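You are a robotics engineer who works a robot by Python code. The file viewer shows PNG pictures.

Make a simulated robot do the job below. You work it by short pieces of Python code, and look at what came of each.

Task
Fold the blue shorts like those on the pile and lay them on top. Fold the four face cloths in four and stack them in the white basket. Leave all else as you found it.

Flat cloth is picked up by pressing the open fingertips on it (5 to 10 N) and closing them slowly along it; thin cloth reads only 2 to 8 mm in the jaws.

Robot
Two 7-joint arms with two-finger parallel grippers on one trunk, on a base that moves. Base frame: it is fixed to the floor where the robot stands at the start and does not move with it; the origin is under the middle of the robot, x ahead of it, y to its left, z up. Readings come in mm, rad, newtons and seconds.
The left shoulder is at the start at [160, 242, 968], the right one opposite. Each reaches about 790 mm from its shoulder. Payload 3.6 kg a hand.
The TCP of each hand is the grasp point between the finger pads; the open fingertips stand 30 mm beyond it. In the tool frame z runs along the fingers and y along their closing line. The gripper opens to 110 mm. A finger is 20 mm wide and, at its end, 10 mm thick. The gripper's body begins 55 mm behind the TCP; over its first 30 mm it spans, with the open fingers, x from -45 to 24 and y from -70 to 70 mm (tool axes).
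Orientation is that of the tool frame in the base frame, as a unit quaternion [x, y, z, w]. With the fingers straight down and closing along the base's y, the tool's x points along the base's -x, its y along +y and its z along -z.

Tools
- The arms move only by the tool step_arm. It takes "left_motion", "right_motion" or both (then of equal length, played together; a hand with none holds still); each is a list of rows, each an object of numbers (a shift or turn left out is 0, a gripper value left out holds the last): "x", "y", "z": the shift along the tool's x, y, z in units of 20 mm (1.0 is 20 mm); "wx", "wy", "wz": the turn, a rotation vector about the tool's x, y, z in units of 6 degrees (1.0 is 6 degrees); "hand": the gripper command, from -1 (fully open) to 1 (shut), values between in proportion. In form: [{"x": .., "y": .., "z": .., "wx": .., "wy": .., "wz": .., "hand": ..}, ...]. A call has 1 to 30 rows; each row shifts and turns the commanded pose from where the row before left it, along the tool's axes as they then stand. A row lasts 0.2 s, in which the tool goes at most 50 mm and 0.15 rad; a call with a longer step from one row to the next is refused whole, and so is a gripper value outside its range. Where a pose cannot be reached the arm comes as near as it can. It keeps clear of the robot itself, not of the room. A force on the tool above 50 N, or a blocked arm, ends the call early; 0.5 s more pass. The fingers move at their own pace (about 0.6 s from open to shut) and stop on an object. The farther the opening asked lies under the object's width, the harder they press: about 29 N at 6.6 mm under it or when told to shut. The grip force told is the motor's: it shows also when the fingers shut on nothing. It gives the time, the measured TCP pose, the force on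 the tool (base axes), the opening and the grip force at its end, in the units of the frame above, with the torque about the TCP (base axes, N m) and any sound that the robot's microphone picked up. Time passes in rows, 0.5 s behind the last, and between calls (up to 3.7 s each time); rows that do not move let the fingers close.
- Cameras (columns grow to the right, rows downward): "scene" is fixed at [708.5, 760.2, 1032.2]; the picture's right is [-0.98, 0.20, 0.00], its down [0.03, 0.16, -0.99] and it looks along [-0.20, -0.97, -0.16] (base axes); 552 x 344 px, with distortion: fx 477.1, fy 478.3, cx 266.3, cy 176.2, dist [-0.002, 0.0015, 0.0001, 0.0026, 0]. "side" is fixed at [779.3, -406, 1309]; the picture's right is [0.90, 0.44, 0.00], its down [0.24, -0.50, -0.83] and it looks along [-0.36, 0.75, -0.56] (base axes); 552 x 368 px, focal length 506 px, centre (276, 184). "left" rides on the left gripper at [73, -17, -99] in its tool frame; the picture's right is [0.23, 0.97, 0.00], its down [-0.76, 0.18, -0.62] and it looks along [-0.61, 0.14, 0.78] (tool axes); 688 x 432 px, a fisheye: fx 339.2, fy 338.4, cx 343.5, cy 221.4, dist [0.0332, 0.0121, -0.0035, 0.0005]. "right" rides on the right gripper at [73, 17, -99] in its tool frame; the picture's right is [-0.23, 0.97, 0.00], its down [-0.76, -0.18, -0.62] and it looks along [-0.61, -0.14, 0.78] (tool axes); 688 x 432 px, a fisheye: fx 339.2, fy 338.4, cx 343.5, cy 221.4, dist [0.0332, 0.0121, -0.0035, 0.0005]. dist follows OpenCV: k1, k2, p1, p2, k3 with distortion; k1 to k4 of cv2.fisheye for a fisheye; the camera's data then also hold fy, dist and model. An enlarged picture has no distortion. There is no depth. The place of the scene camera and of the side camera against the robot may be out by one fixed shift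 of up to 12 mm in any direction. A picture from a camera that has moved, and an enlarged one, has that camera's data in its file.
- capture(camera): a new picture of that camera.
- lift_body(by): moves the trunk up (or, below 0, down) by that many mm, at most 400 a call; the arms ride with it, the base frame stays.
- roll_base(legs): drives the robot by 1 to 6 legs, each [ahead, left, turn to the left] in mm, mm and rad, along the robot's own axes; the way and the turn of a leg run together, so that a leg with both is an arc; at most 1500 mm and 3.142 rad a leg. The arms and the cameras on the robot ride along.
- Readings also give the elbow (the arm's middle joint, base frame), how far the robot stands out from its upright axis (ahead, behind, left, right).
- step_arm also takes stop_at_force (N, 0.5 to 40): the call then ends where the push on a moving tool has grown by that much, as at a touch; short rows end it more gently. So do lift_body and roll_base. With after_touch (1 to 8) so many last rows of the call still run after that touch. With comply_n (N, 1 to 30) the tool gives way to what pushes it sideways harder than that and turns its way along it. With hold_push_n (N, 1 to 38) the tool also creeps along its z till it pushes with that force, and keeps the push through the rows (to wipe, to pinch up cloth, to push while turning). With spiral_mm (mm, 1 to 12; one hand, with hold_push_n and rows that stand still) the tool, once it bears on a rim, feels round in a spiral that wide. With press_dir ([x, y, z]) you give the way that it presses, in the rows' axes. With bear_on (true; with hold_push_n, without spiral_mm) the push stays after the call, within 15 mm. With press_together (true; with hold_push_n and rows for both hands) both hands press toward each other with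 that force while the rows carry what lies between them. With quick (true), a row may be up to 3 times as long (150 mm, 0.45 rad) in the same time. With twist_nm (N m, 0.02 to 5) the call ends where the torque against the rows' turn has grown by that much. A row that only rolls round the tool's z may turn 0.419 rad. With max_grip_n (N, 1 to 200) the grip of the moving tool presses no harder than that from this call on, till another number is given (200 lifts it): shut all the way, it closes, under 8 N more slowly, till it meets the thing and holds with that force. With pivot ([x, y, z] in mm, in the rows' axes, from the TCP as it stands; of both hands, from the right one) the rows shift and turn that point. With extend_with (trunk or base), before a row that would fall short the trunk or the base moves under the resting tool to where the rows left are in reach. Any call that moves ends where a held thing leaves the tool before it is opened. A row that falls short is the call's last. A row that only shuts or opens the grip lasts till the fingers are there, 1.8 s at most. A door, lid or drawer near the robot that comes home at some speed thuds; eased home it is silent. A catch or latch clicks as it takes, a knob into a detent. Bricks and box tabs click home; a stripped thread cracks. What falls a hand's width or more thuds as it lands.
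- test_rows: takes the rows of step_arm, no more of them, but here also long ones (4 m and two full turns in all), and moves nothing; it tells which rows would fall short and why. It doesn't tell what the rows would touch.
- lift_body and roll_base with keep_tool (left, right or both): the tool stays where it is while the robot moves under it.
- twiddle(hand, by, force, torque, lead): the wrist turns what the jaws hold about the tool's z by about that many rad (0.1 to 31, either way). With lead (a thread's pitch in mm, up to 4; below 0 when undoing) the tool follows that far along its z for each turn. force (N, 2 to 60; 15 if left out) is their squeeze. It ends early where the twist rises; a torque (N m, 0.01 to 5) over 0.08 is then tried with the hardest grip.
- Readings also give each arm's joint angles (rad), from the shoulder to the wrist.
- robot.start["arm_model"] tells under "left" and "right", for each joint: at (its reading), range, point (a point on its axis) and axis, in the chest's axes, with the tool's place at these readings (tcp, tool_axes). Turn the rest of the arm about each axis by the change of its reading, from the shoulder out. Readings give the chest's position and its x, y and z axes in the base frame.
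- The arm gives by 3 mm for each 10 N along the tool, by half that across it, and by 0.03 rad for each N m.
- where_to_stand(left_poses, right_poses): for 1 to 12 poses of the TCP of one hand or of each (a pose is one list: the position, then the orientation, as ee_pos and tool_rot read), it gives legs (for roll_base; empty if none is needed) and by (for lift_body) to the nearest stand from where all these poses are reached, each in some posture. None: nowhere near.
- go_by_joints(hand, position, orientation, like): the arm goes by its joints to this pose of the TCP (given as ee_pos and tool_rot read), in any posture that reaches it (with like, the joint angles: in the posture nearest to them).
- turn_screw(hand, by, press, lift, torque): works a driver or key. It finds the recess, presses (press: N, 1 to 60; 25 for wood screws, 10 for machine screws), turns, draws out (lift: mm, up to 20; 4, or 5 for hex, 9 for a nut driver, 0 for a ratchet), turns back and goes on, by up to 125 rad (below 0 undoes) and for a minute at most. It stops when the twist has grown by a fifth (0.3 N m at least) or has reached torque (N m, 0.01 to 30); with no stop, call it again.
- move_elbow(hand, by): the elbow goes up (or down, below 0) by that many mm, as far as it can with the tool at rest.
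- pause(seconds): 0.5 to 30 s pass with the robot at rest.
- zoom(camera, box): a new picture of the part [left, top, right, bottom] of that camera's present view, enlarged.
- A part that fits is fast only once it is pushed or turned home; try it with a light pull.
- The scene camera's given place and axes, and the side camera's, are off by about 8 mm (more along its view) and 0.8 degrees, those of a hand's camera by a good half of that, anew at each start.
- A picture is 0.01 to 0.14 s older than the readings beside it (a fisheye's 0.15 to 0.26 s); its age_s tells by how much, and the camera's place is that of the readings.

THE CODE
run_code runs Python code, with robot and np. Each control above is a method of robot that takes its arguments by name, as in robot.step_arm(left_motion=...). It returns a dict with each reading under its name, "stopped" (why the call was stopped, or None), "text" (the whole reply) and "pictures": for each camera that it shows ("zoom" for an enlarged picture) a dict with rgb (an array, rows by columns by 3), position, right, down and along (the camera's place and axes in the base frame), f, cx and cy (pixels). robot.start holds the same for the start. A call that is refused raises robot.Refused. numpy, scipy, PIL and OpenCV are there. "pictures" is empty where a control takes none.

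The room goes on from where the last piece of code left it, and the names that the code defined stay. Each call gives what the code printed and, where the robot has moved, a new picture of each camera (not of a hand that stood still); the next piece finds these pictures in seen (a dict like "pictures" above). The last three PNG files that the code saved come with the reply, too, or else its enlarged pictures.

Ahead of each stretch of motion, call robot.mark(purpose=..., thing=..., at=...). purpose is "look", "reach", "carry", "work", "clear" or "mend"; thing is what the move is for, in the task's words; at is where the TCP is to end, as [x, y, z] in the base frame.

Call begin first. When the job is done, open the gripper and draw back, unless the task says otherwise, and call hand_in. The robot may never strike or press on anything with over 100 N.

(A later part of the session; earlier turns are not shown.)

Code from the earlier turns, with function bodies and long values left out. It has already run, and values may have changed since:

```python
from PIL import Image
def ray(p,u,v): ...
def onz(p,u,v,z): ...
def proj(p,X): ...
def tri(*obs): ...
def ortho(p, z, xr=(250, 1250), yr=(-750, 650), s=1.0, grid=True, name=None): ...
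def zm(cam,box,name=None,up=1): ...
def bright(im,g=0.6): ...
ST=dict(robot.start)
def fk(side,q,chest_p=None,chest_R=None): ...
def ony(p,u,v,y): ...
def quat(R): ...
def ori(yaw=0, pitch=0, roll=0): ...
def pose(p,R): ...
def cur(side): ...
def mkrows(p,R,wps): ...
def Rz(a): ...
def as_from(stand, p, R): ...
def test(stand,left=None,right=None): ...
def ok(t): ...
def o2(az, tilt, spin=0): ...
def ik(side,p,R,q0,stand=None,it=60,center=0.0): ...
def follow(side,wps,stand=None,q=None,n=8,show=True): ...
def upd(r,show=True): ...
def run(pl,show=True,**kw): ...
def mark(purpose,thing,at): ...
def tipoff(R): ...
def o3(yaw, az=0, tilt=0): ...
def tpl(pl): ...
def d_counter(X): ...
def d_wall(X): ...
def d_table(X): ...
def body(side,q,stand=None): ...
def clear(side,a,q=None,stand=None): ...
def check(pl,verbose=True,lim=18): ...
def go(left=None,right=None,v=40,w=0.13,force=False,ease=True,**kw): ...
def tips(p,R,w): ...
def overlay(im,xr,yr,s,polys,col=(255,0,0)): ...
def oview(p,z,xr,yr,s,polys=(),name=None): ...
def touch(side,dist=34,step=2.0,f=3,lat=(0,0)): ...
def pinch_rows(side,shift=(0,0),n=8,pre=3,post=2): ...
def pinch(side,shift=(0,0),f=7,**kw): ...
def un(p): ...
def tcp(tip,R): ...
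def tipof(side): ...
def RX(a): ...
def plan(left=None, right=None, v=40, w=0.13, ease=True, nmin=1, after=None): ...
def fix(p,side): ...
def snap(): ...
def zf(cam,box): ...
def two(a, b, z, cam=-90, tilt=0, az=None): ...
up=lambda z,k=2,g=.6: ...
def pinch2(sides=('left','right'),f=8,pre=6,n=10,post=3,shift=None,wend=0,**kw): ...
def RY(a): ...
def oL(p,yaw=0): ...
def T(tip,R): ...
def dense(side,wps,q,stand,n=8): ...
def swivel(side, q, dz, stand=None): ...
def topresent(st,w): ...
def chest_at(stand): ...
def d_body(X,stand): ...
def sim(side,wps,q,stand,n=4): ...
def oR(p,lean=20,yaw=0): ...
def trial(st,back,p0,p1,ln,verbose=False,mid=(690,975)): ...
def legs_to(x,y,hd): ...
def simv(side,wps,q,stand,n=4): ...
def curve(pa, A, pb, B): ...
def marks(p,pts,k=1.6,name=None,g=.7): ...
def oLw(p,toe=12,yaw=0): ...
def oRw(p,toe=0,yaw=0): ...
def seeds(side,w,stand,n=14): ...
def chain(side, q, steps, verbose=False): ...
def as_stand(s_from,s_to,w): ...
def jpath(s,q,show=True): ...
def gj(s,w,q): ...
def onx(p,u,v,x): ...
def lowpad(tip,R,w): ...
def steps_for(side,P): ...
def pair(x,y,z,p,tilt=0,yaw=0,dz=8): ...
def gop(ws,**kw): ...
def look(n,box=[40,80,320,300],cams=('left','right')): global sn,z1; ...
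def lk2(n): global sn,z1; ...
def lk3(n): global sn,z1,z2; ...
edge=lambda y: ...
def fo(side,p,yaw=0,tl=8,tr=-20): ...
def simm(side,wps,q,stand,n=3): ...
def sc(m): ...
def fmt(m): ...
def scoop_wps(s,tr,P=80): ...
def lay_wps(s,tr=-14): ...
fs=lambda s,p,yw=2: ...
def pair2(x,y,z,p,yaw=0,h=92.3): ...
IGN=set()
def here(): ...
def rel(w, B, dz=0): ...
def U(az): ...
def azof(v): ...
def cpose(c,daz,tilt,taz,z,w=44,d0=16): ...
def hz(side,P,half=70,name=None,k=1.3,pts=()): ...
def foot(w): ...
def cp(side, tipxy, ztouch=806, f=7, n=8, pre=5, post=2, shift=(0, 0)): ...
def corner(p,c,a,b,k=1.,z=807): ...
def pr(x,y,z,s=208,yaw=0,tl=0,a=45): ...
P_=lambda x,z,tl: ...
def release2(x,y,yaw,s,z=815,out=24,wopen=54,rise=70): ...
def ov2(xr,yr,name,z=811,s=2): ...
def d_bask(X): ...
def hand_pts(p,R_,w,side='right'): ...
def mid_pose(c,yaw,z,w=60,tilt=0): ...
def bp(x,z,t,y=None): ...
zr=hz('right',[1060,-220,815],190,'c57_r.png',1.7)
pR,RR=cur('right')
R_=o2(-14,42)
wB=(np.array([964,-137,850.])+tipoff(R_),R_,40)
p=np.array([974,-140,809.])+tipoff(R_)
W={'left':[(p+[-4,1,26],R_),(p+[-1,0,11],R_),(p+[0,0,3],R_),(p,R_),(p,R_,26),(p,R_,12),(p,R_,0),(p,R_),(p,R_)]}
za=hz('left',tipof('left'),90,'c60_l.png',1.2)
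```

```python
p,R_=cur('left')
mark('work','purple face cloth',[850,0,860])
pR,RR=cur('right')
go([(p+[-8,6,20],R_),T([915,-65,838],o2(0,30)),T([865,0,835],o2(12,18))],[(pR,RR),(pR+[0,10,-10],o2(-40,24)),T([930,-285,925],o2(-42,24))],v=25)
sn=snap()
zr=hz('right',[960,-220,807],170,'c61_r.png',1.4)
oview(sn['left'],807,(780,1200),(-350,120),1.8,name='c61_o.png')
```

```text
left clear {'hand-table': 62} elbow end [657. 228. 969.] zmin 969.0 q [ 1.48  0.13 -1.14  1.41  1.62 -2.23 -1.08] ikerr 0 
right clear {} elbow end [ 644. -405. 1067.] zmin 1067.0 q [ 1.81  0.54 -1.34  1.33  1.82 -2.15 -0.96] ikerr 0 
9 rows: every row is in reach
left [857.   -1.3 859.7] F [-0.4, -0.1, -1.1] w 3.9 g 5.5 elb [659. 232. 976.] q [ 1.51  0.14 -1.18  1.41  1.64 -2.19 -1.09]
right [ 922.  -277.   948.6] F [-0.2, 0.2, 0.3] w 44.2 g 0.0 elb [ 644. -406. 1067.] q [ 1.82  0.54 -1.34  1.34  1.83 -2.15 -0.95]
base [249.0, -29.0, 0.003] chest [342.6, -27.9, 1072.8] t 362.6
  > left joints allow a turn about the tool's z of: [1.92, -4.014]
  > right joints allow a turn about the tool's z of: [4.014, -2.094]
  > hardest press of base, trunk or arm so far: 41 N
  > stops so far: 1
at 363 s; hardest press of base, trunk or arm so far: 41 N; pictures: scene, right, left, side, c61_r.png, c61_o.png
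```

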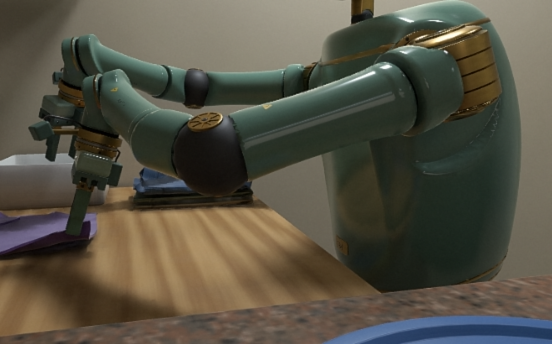

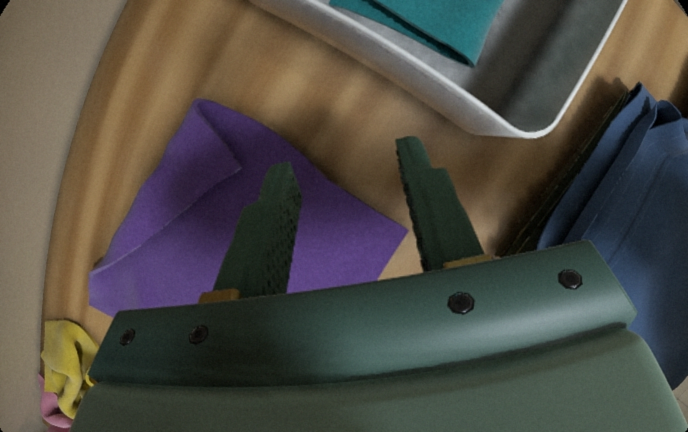

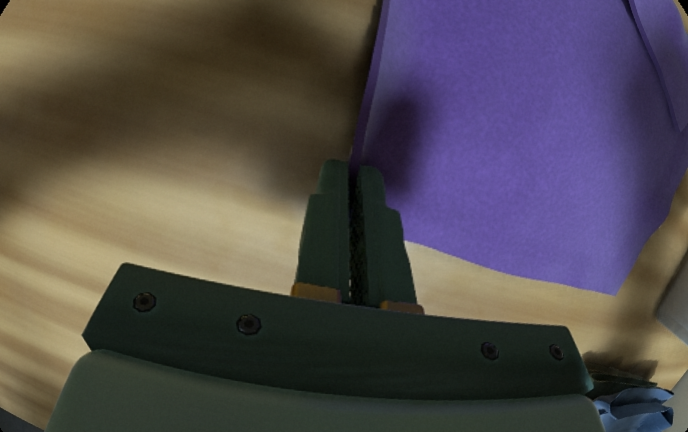

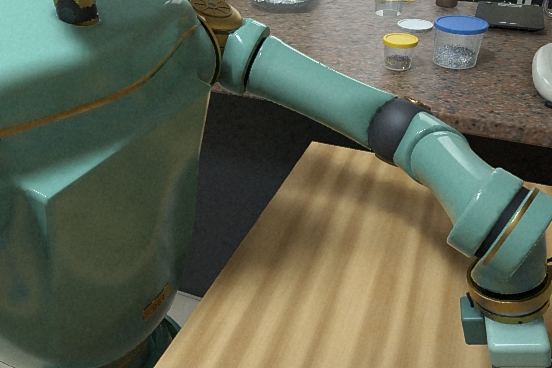

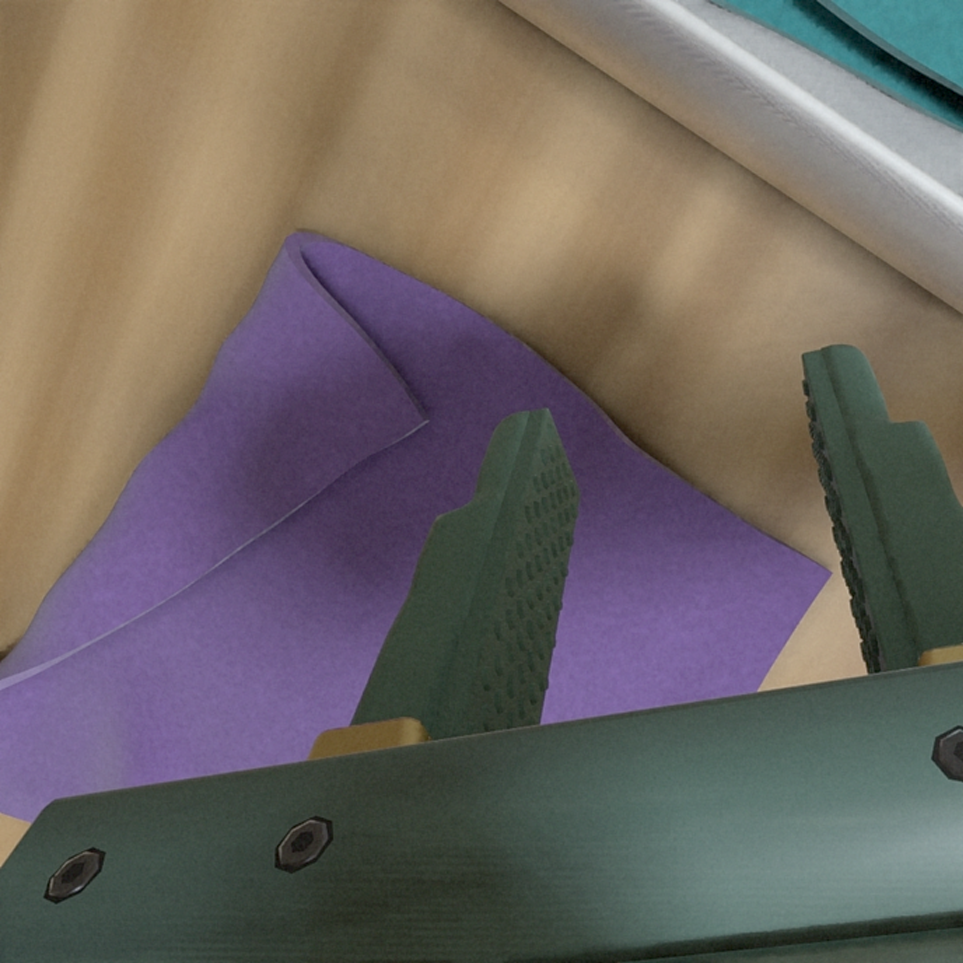

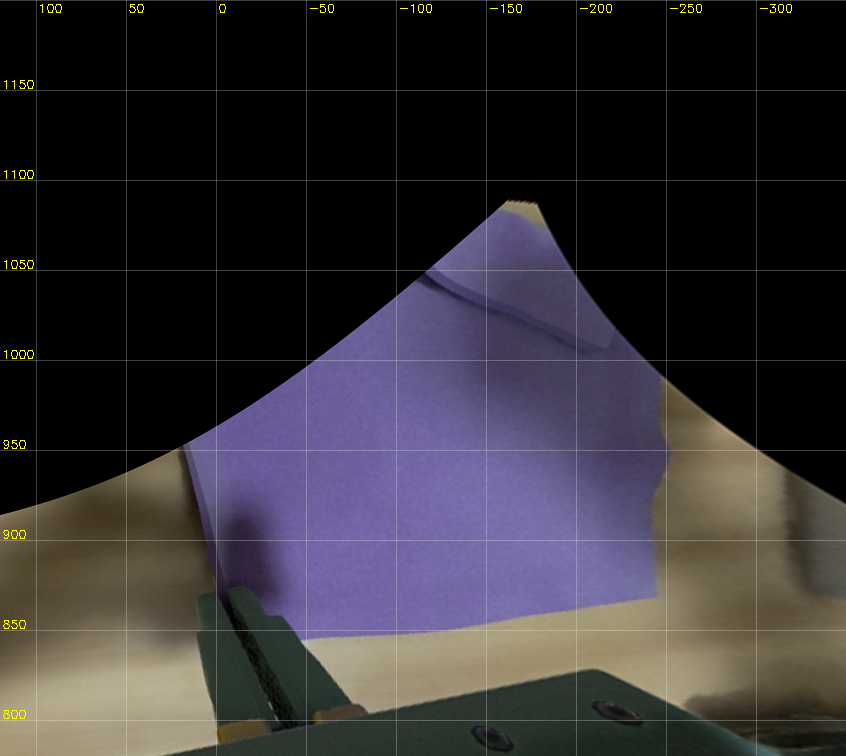

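```python
Ca,da=corner(zr,(829,572),(660,463),(760,688),1.4)
def epose(c,side_az,inward,z,tilt=10,w=36,d0=9,e=11):
    # pinch along the held edge: side_az points along the side edge into the cloth; inward +1: cloth lies to the left of it
    R_=o2(side_az,tilt);t=np.r_[c[:2],z]+U(side_az)*e+U(side_az+90*inward)*(d0+w/2)
    return (t+tipoff(R_),R_,w)
def cp(side,tipxy,ztouch=806,f=7,n=8,pre=4,post=2,shift=(0,0)):
    # go down from the hover, press, close (a hair of travel in each row keeps the rows flowing)
    p,R_=cur(side);w0=ST[side+'_width'];t=p-tipoff(R_)
    d=np.r_[np.array(tipxy[:2])-t[:2],min(0,(ztouch+11)-t[2])];sh=np.r_[shift,0.]
    k=max(2,int(np.ceil(np.linalg.norm(d)/9)))
    if k>2:
        run({side:[(p+d*(i+1)/k,R_) for i in range(k)]},show=False);p,R_=cur(side);wp=[];d=d*0
    else: wp=[(p+d*(i+1)/k,R_) for i in range(k)]
    p1=p+d
    wp+=[(p1,R_)]*pre+[(p1+sh*(i+1)/n,R_,w0*(1-(i+1)/n)) for i in range(n)]+[(p1+sh,R_)]*post
    r=upd(robot.step_arm(**{side+'_motion':mkrows(p,R_,wp)},hold_push_n=f,press_dir=[float(x) for x in R_.T@[0,0,-1.]]))
    p,R_=cur(side);print('tip at',(p-tipoff(R_)).round(1));return r
wA=epose(Ca,da-45,1,818,tilt=12)
mark('reach','purple face cloth',wA[0])
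go(None,[(wA[0]+[8,-12,40],wA[1],36),wA[:2]],v=30)
za=hz('right',tipof('right'),90,'c62_r.png',1.2,pts=foot((wA[0]-[0,0,11],wA[1],36)))
```

```text
corner [ 865.5 -260.8  807. ] edges 4 99 diag 52
right clear {'hand-basket': 51} elbow end [ 623. -425.  991.] zmin 991.0 q [ 1.51  0.61 -1.17  1.5   1.78 -1.94 -1.82] ikerr 0 
10 rows: every row is in reach
left [857.   -1.3 859.8] F [-0.4, 0.1, -1.2] w 3.9 g 5.9 elb [659. 232. 976.] q [ 1.51  0.14 -1.18  1.41  1.64 -2.19 -1.09]
right [ 876.6 -232.   850.3] F [-0.5, 0.2, 0.6] w 36.1 g 0.1 elb [ 623. -425.  992.] q [ 1.52  0.61 -1.18  1.51  1.79 -1.96 -1.8 ]
base [249.0, -29.0, 0.003] chest [342.5, -27.8, 1072.8] t 365.0
  > right joints allow a turn about the tool's z of: [4.887, -1.222]
  > hardest press of base, trunk or arm so far: 41 N
  > stops so far: 1
at 365 s; hardest press of base, trunk or arm so far: 41 N; pictures: scene, right, side, c62_r.png
```

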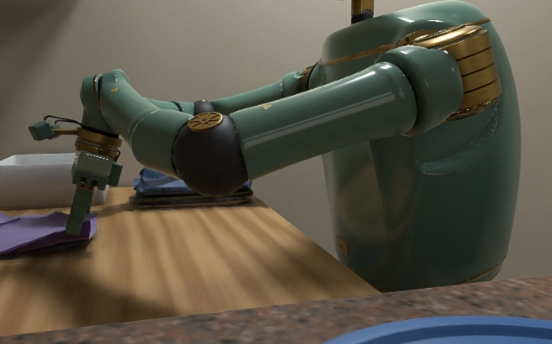

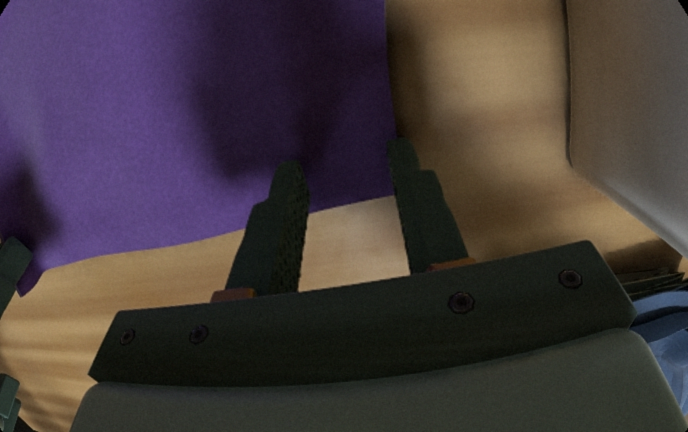

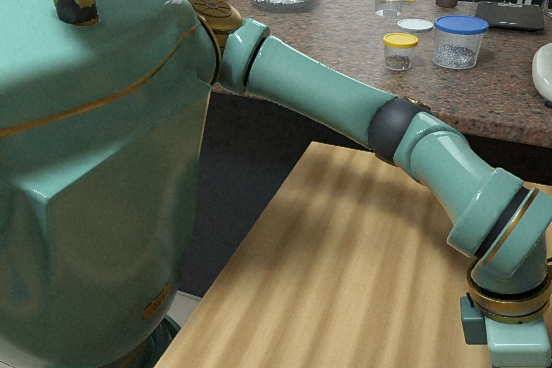

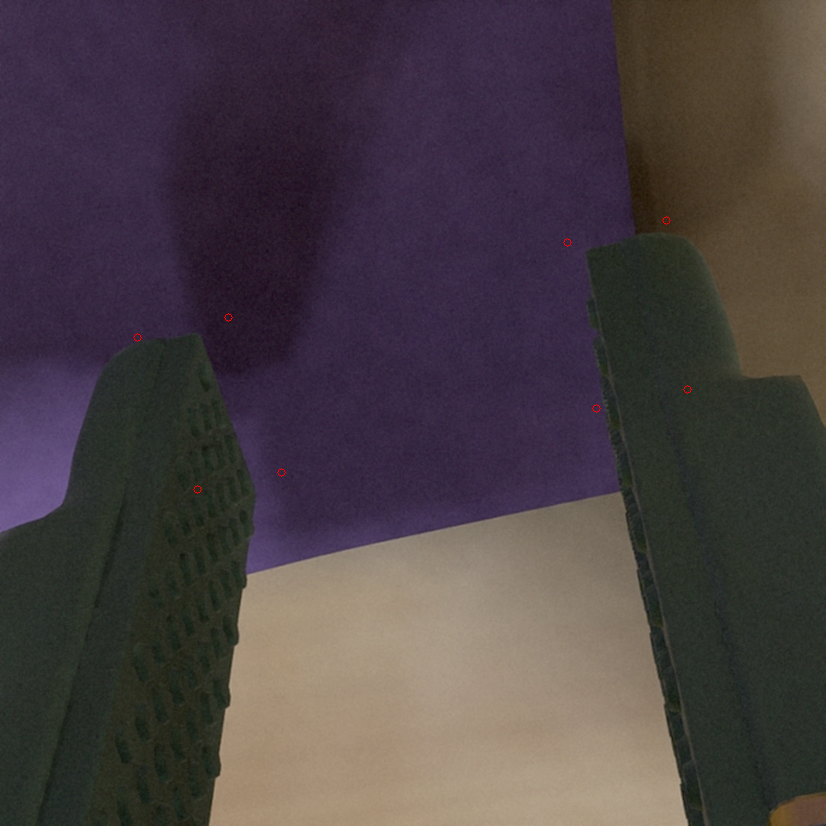

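```python
t=wA[0]-tipoff(wA[1])+2.5*U(97)
cp('right',t,ztouch=806)
za=hz('right',tipof('right'),90,'c63_r.png',1.2)
```

```text
left [856.7  -2.4 860.4] F [-0.1, -3.3, -1.4] w 4.2 g 7.4 elb [659. 232. 976.] q [ 1.51  0.14 -1.18  1.41  1.63 -2.18 -1.09]
right [ 876.8 -228.5  837.6] F [-0.6, 3.9, 7.2] w 4.2 g 28.9 elb [ 622. -422.  985.] q [ 1.49  0.6  -1.17  1.5   1.75 -1.92 -1.83]
base [249.0, -29.0, 0.003] chest [342.2, -27.6, 1072.7] t 370.1
  > right joints allow a turn about the tool's z of: [4.887, -1.222]
  > hardest press of base, trunk or arm so far: 41 N
  > stops so far: 1
tip at [ 873.3 -228.9  806.2]
at 370 s; hardest press of base, trunk or arm so far: 41 N; pictures: scene, right, side, c63_r.png
```

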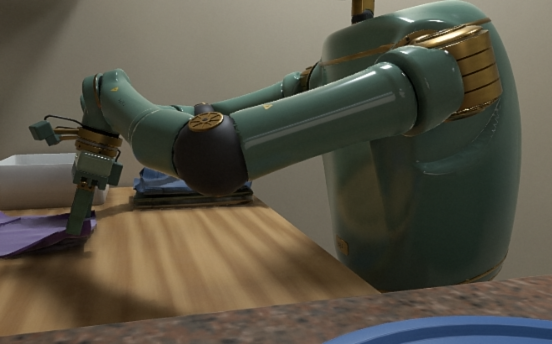

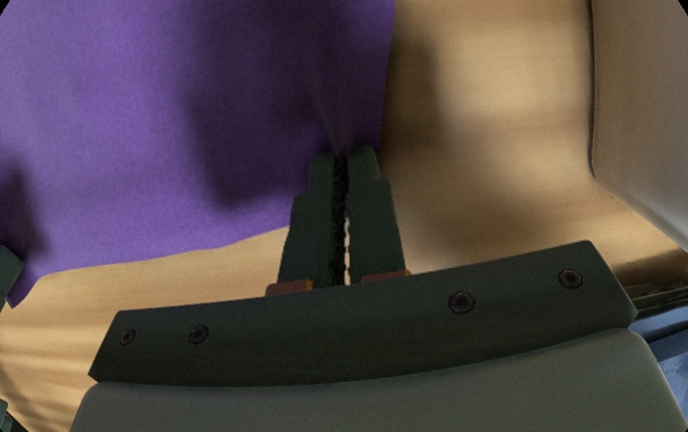

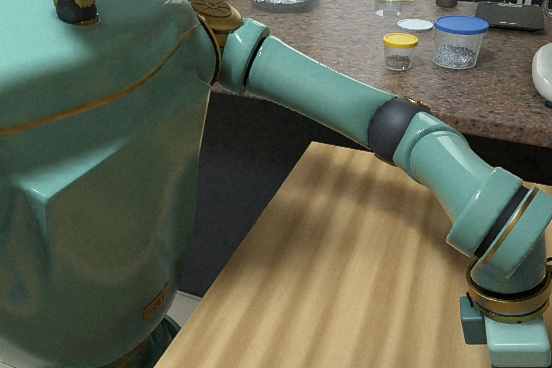

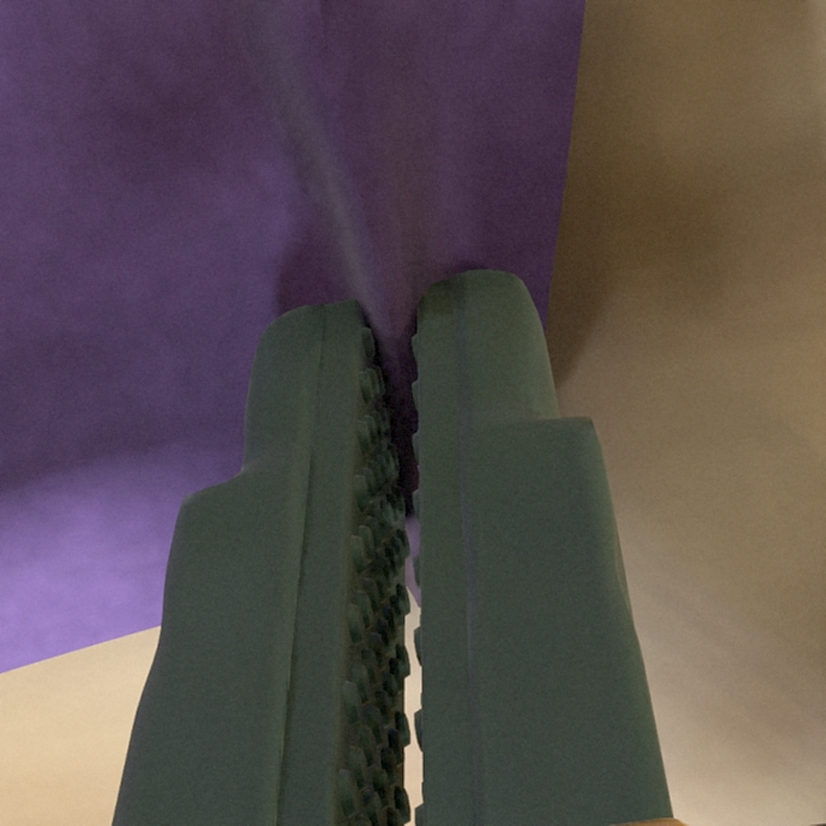

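```python
def pr(x,y,z,s=226,yaw=0,tl=0,aL=0,aR=0,dL=0,dz=0):
    c=np.array([x,y,z],float);M=Rz(yaw)
    RL=M@RY(-tl-dL)@o2(aL,0);RR=M@RY(-tl)@o2(-aR,0)
    return (c+M@[0,s/2,dz/2]-RL[:,2]*30,RL),(c+M@[0,-s/2,-dz/2]-RR[:,2]*30,RR)
pL,RL=cur('left');pR,RR=cur('right')
mark('work','purple face cloth',[680,-70,1125])
w1=((pL+[-4,-3,6],RL),(pR+[-6,3,24],RR))
gop([w1,pr(810,-95,930,s=225,yaw=2,tl=15,aL=12,aR=5),pr(730,-75,1045,s=225,tl=22,aL=15,aR=15),pr(690,-70,1098,s=225,tl=27,aL=15,aR=15)],v=35)
r=upd(robot.pause(seconds=0.5),False)
sn=snap()
z1=zf('scene',[100,40,330,300]);Image.fromarray(up(z1,1.6,.5)).save('c64_s.png')
```

```text
left clear {} elbow end [ 618.  319. 1212.] zmin 978.0 q [ 2.32  0.43 -1.25  2.03  2.61 -2.36 -0.37] ikerr 0 
right clear {'hand-basket': 57} elbow end [ 568. -458. 1209.] zmin 993.0 q [ 2.42  0.74 -1.34  2.17  2.6  -2.22 -0.63] ikerr 0 
12 rows: every row is in reach
left [ 677.6   42.  1125.3] F [-0.2, -1.5, -1.5] w 4.2 g 7.0 elb [ 614.  319. 1219.] q [ 2.35  0.43 -1.28  2.03  2.6  -2.33 -0.4 ]
right [ 676.5 -181.8 1121.5] F [-0.1, 2.1, 0.1] w 3.9 g 28.6 elb [ 566. -459. 1211.] q [ 2.43  0.74 -1.36  2.18  2.58 -2.2  -0.64]
base [249.0, -29.0, 0.003] chest [342.0, -27.8, 1073.2] t 373.0
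  > left joints allow a turn about the tool's z of: [2.967, -4.014]
  > right joints allow a turn about the tool's z of: [4.014, -2.793]
  > hardest press of base, trunk or arm so far: 41 N
  > stops so far: 1
at 374 s; hardest press of base, trunk or arm so far: 41 N; pictures: scene, right, left, side, c64_s.png
```

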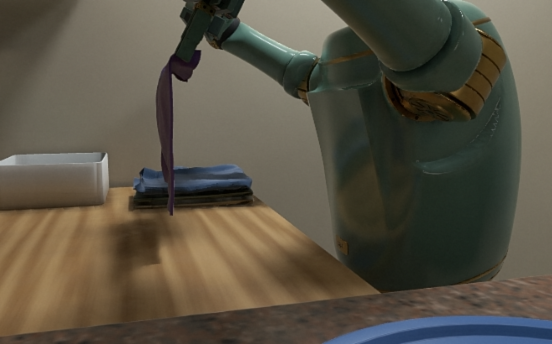

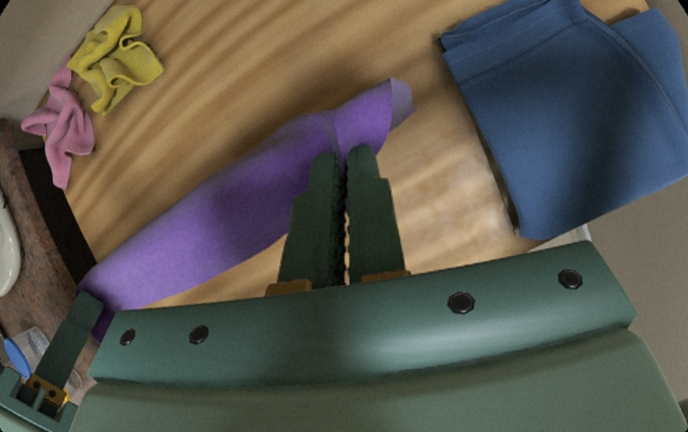

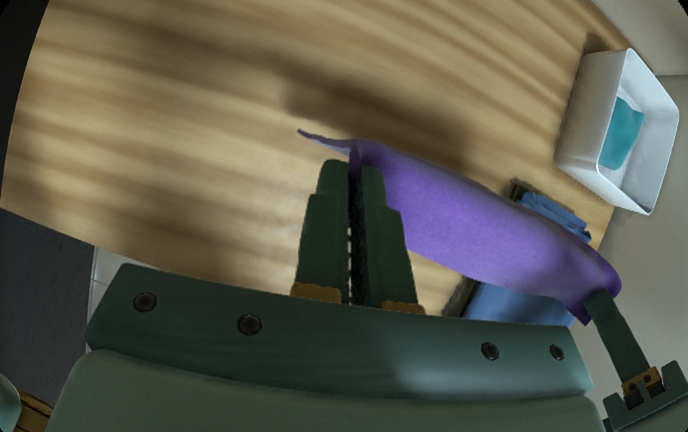

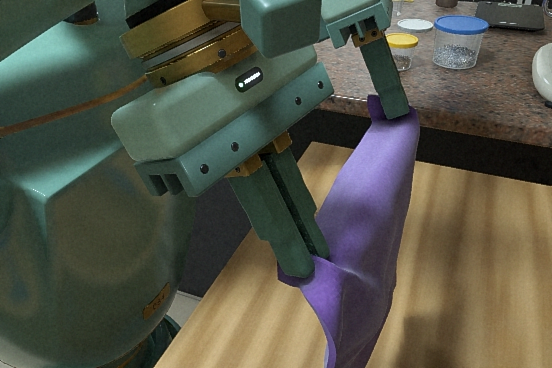

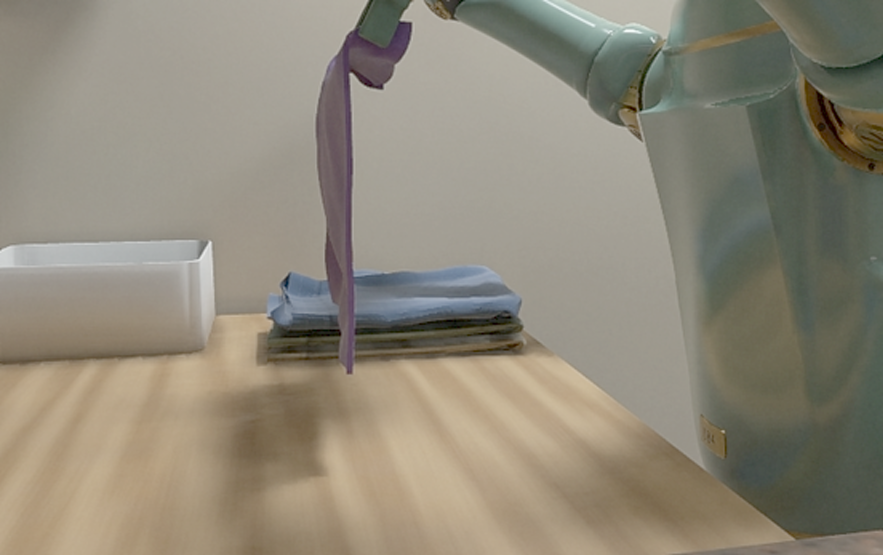

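```python
print(tri((z1,350/1.6,373/1.6),(sn['left'],298,131)))
print(tri((z1,334/1.6,305/1.6),(sn['right'],415,108)))
print(tipof('left').round(),tipof('right').round())
zb=hz('right',[715,-200,870],70,'c65_r.png',1.2)
```

```text
(array([711.2,  55.2, 860.7]), [2.8, 2.8])
(array([ 722.5, -227.2,  859.8]), [1.2, 1.2])
[ 689.   42. 1102.] [ 688. -182. 1098.]
at 376 s; hardest press of base, trunk or arm so far: 41 N; pictures: c65_r.png
```

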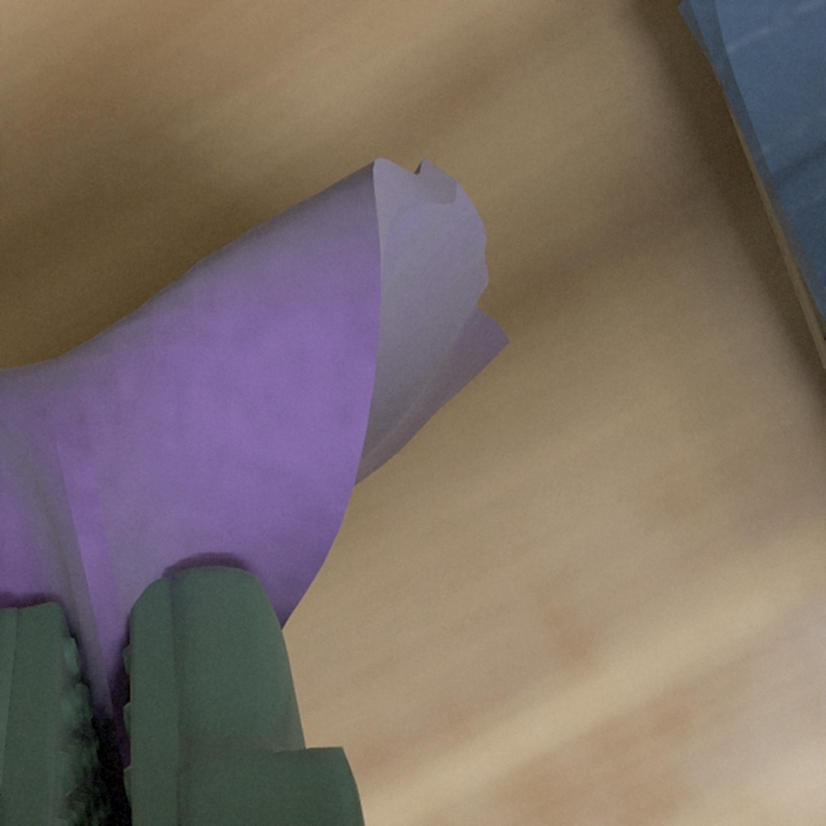

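```python
mark('work','purple face cloth',[895,-70,930])
Q_=lambda x,z,tl,y=-70,yaw=0,s=225,a=15:pr(x,y,z,s=s,yaw=yaw,tl=tl,aL=a,aR=a)
gop([Q_(688,1041,24),Q_(745,1031,16),Q_(805,1000,10),Q_(858,952,6),Q_(898,900,6)],v=27)
sn=snap()
z1=zf('scene',[0,130,230,300]);Image.fromarray(up(z1,1.6,.5)).save('c66_s.png')
ov2((680,960),(-270,130),'c66_o.png',z=806,s=2)
```

```text
left clear {} elbow end [ 671.  230. 1034.] zmin 1034.0 q [ 1.69  0.13 -1.07  1.07  1.97 -2.32 -1.21] ikerr 0 
right clear {} elbow end [ 659. -366. 1060.] zmin 1060.0 q [ 1.79  0.41 -1.3   1.23  2.09 -2.13 -1.35] ikerr 0 
14 rows: every row is in reach
left [895.5  42.4 931.1] F [-0.3, -1.5, -1.1] w 3.9 g 6.3 elb [ 671.  230. 1035.] q [ 1.68  0.13 -1.06  1.08  1.96 -2.32 -1.21]
right [ 895.3 -183.9  930.4] F [-0.5, 2.0, 0.3] w 4.2 g 29.3 elb [ 659. -367. 1059.] q [ 1.78  0.41 -1.28  1.24  2.09 -2.14 -1.35]
base [249.0, -29.0, 0.003] chest [341.6, -27.7, 1074.5] t 379.6
  > left joints allow a turn about the tool's z of: [1.92, -4.887]
  > right joints allow a turn about the tool's z of: [4.887, -1.92]
  > hardest press of base, trunk or arm so far: 41 N
  > stops so far: 1
at 380 s; hardest press of base, trunk or arm so far: 41 N; pictures: scene, right, left, side, c66_s.png, c66_o.png
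```

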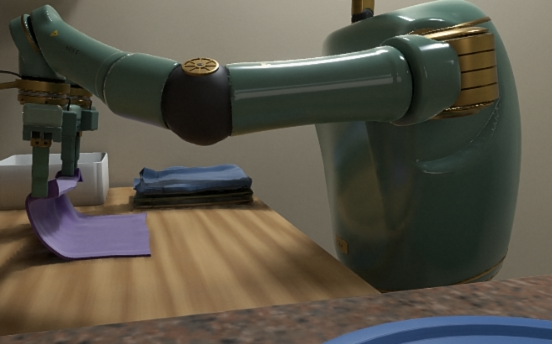

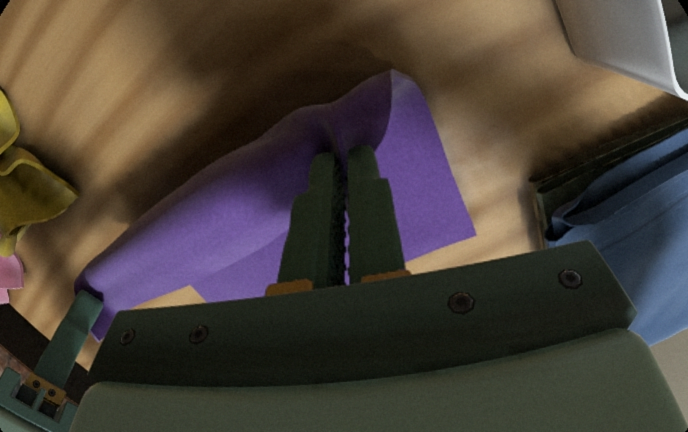

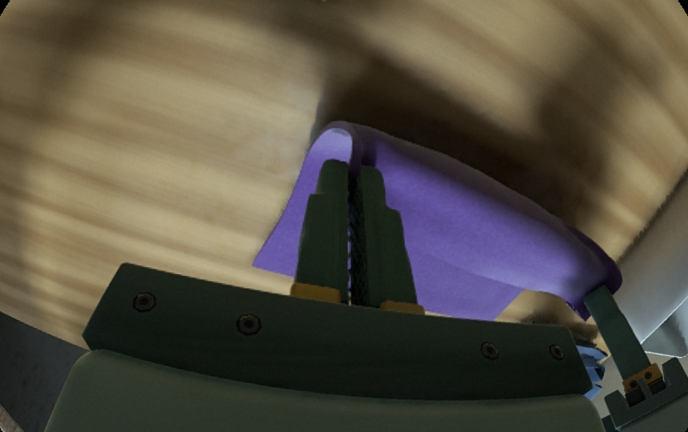

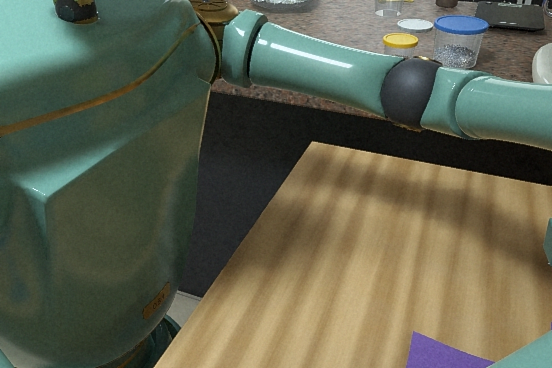

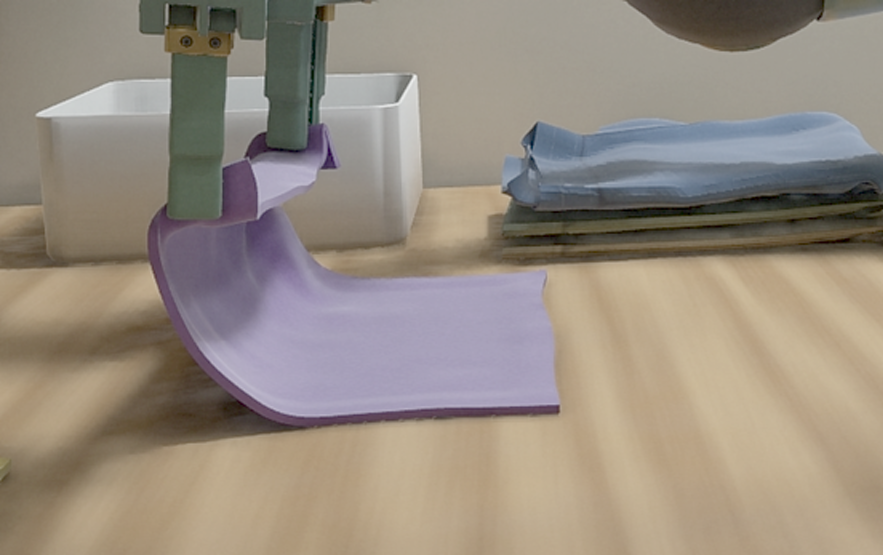

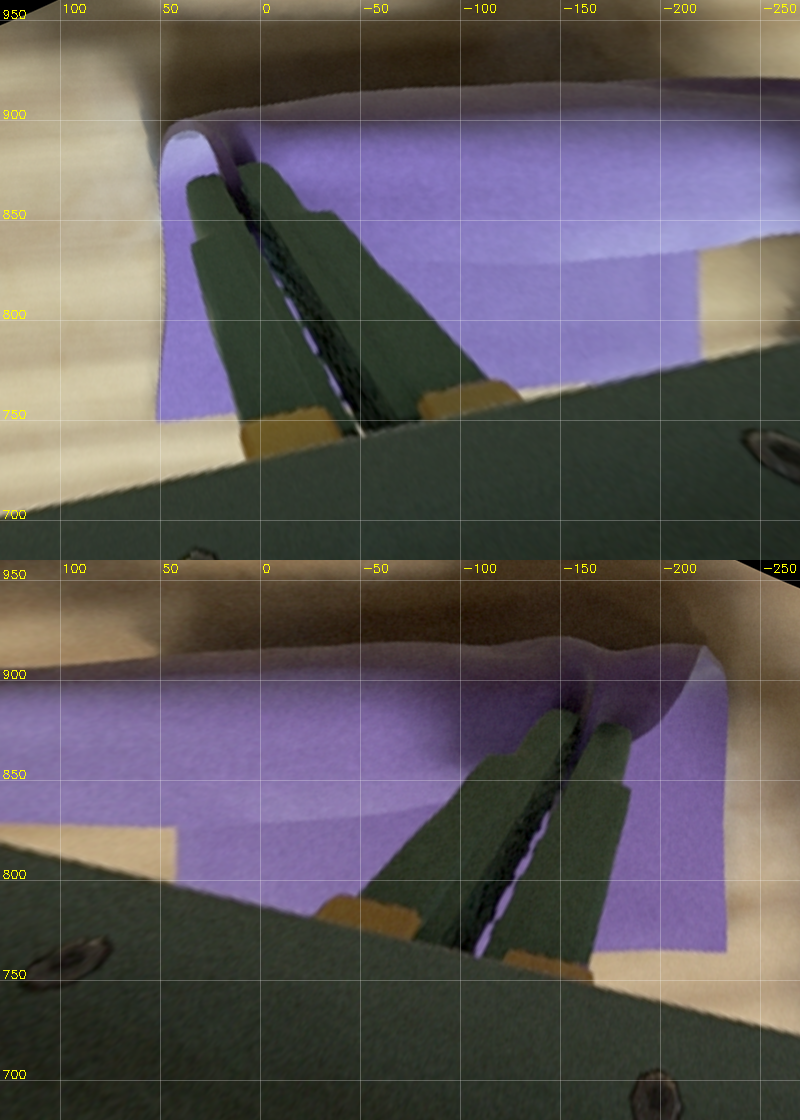

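```python
import inspect
sn=snap()
Image.fromarray(up(sn['side'],2,.75)).save('a.png');Image.fromarray(up(sn['scene'],2,.75)).save('b.png')
Image.fromarray(np.hstack([bright(sn['left']['rgb'],.7),bright(sn['right']['rgb'],.7)])).save('c.png')
print(tipof('left'),tipof('right'),ST['left_wrist_force'],ST['right_wrist_force'],ST['left_width'],ST['right_width'])
print(IGN)
```

```text
[898.24528911  42.23394044 905.24587437] [ 898.06942926 -183.94940766  904.54796293] [-0.3, -1.5, -1.1] [-0.5, 2.0, 0.3] 3.9 4.2
set()
at 380 s; hardest press of base, trunk or arm so far: 41 N; pictures: a.png, b.png, c.png
```

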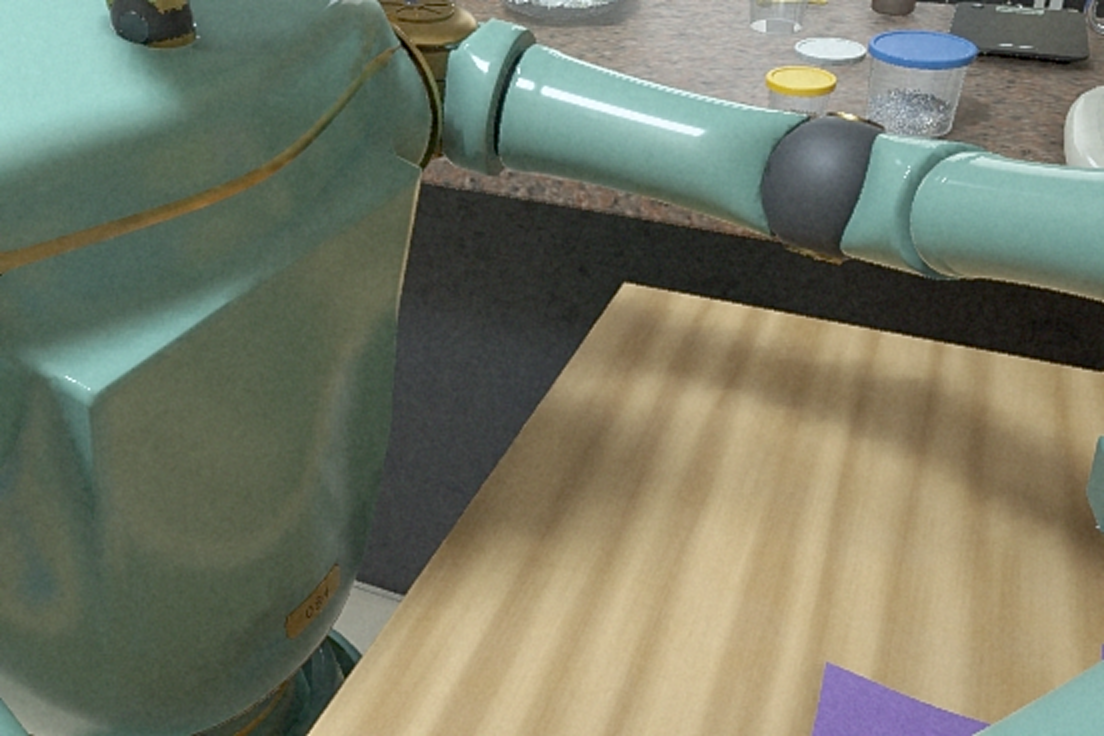

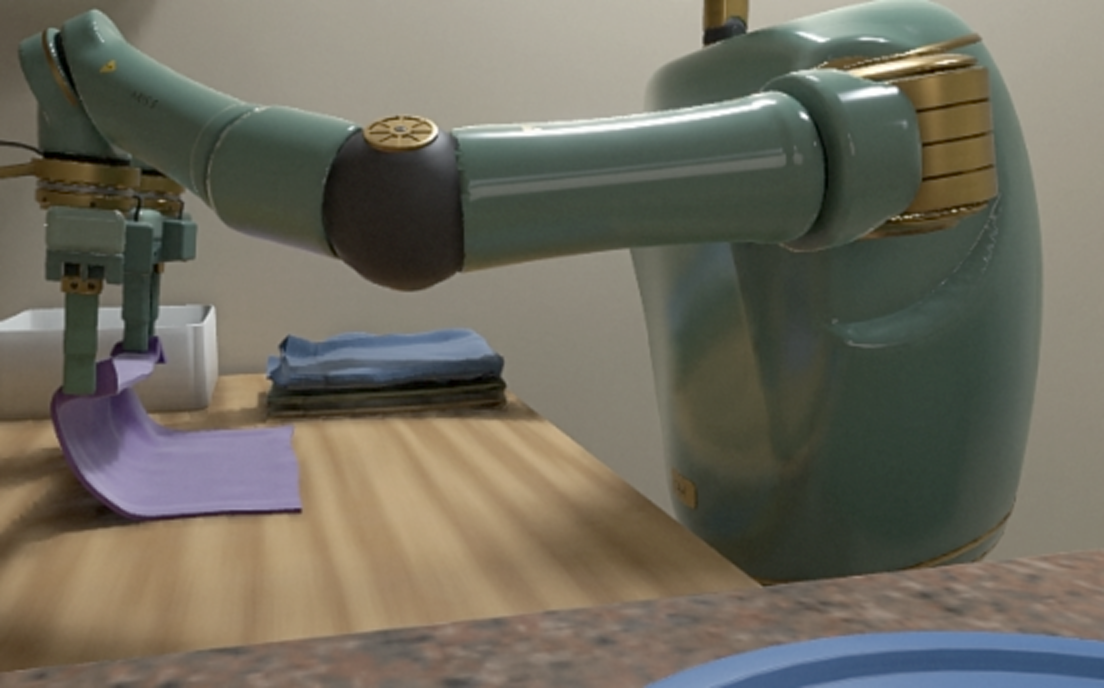

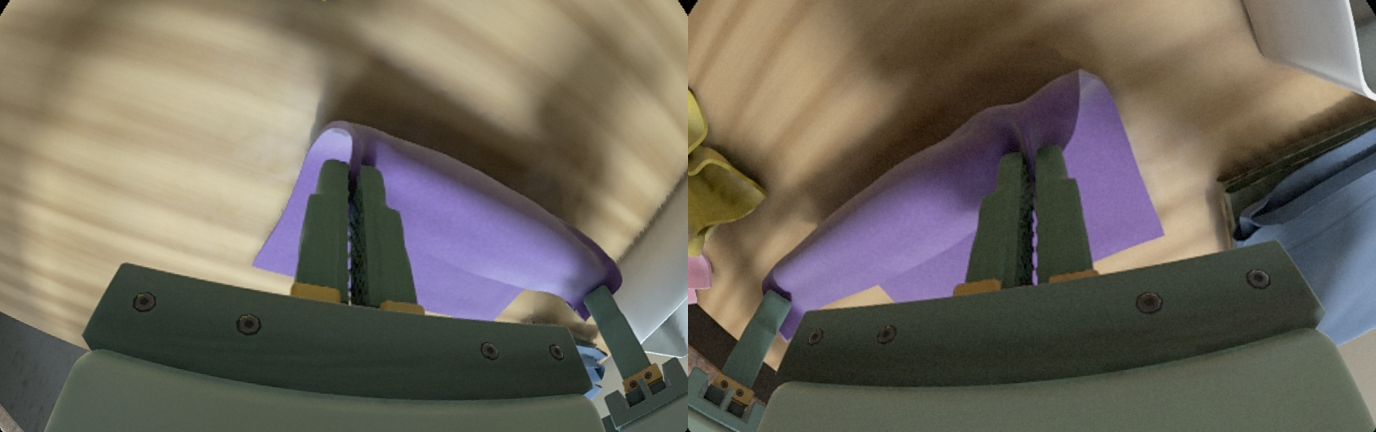

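```python
ws=[Q_(920,884,6,y=-73,yaw=1),Q_(912,864,4,y=-76,yaw=2),Q_(855,854,2,y=-80,yaw=3),Q_(808,840,0,y=-83,yaw=3),Q_(783,826,0,y=-84,yaw=3)]
mark('work','purple face cloth',ws[-1][1][0])
gop(ws,v=22)
sn=snap()
Image.fromarray(up(zf('scene',[0,130,220,290]),2,.75)).save('b.png')
Image.fromarray(np.hstack([bright(sn['left']['rgb'],.7),bright(sn['right']['rgb'],.7)])).save('c.png')
ov2((700,980),(-280,120),'a.png',z=808,s=2)
```

```text
left clear {} elbow end [652. 281. 981.] zmin 981.0 q [ 1.51  0.3  -1.21  1.61  2.11 -2.31 -0.77] ikerr 0 
right clear {} elbow end [ 624. -432. 1017.] zmin 1017.0 q [ 1.62  0.64 -1.35  1.73  2.12 -2.08 -1.17] ikerr 0 
10 rows: every row is in reach
left [777.   28.7 855.8] F [0.0, -2.4, -1.1] w 3.9 g 6.5 elb [653. 283. 982.] q [ 1.52  0.3  -1.22  1.62  2.11 -2.31 -0.76]
right [ 788.8 -195.9  856.3] F [-0.7, 2.1, 0.3] w 4.2 g 29.0 elb [ 623. -433. 1018.] q [ 1.62  0.64 -1.35  1.73  2.12 -2.08 -1.17]
base [249.0, -29.0, 0.003] chest [341.8, -27.8, 1074.1] t 381.9
  > left joints allow a turn about the tool's z of: [2.443, -4.712]
  > right joints allow a turn about the tool's z of: [4.712, -2.269]
  > hardest press of base, trunk or arm so far: 41 N
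  > stops so far: 1
at 382 s; hardest press of base, trunk or arm so far: 41 N; pictures: scene, right, left, side, b.png, c.png, a.png
```

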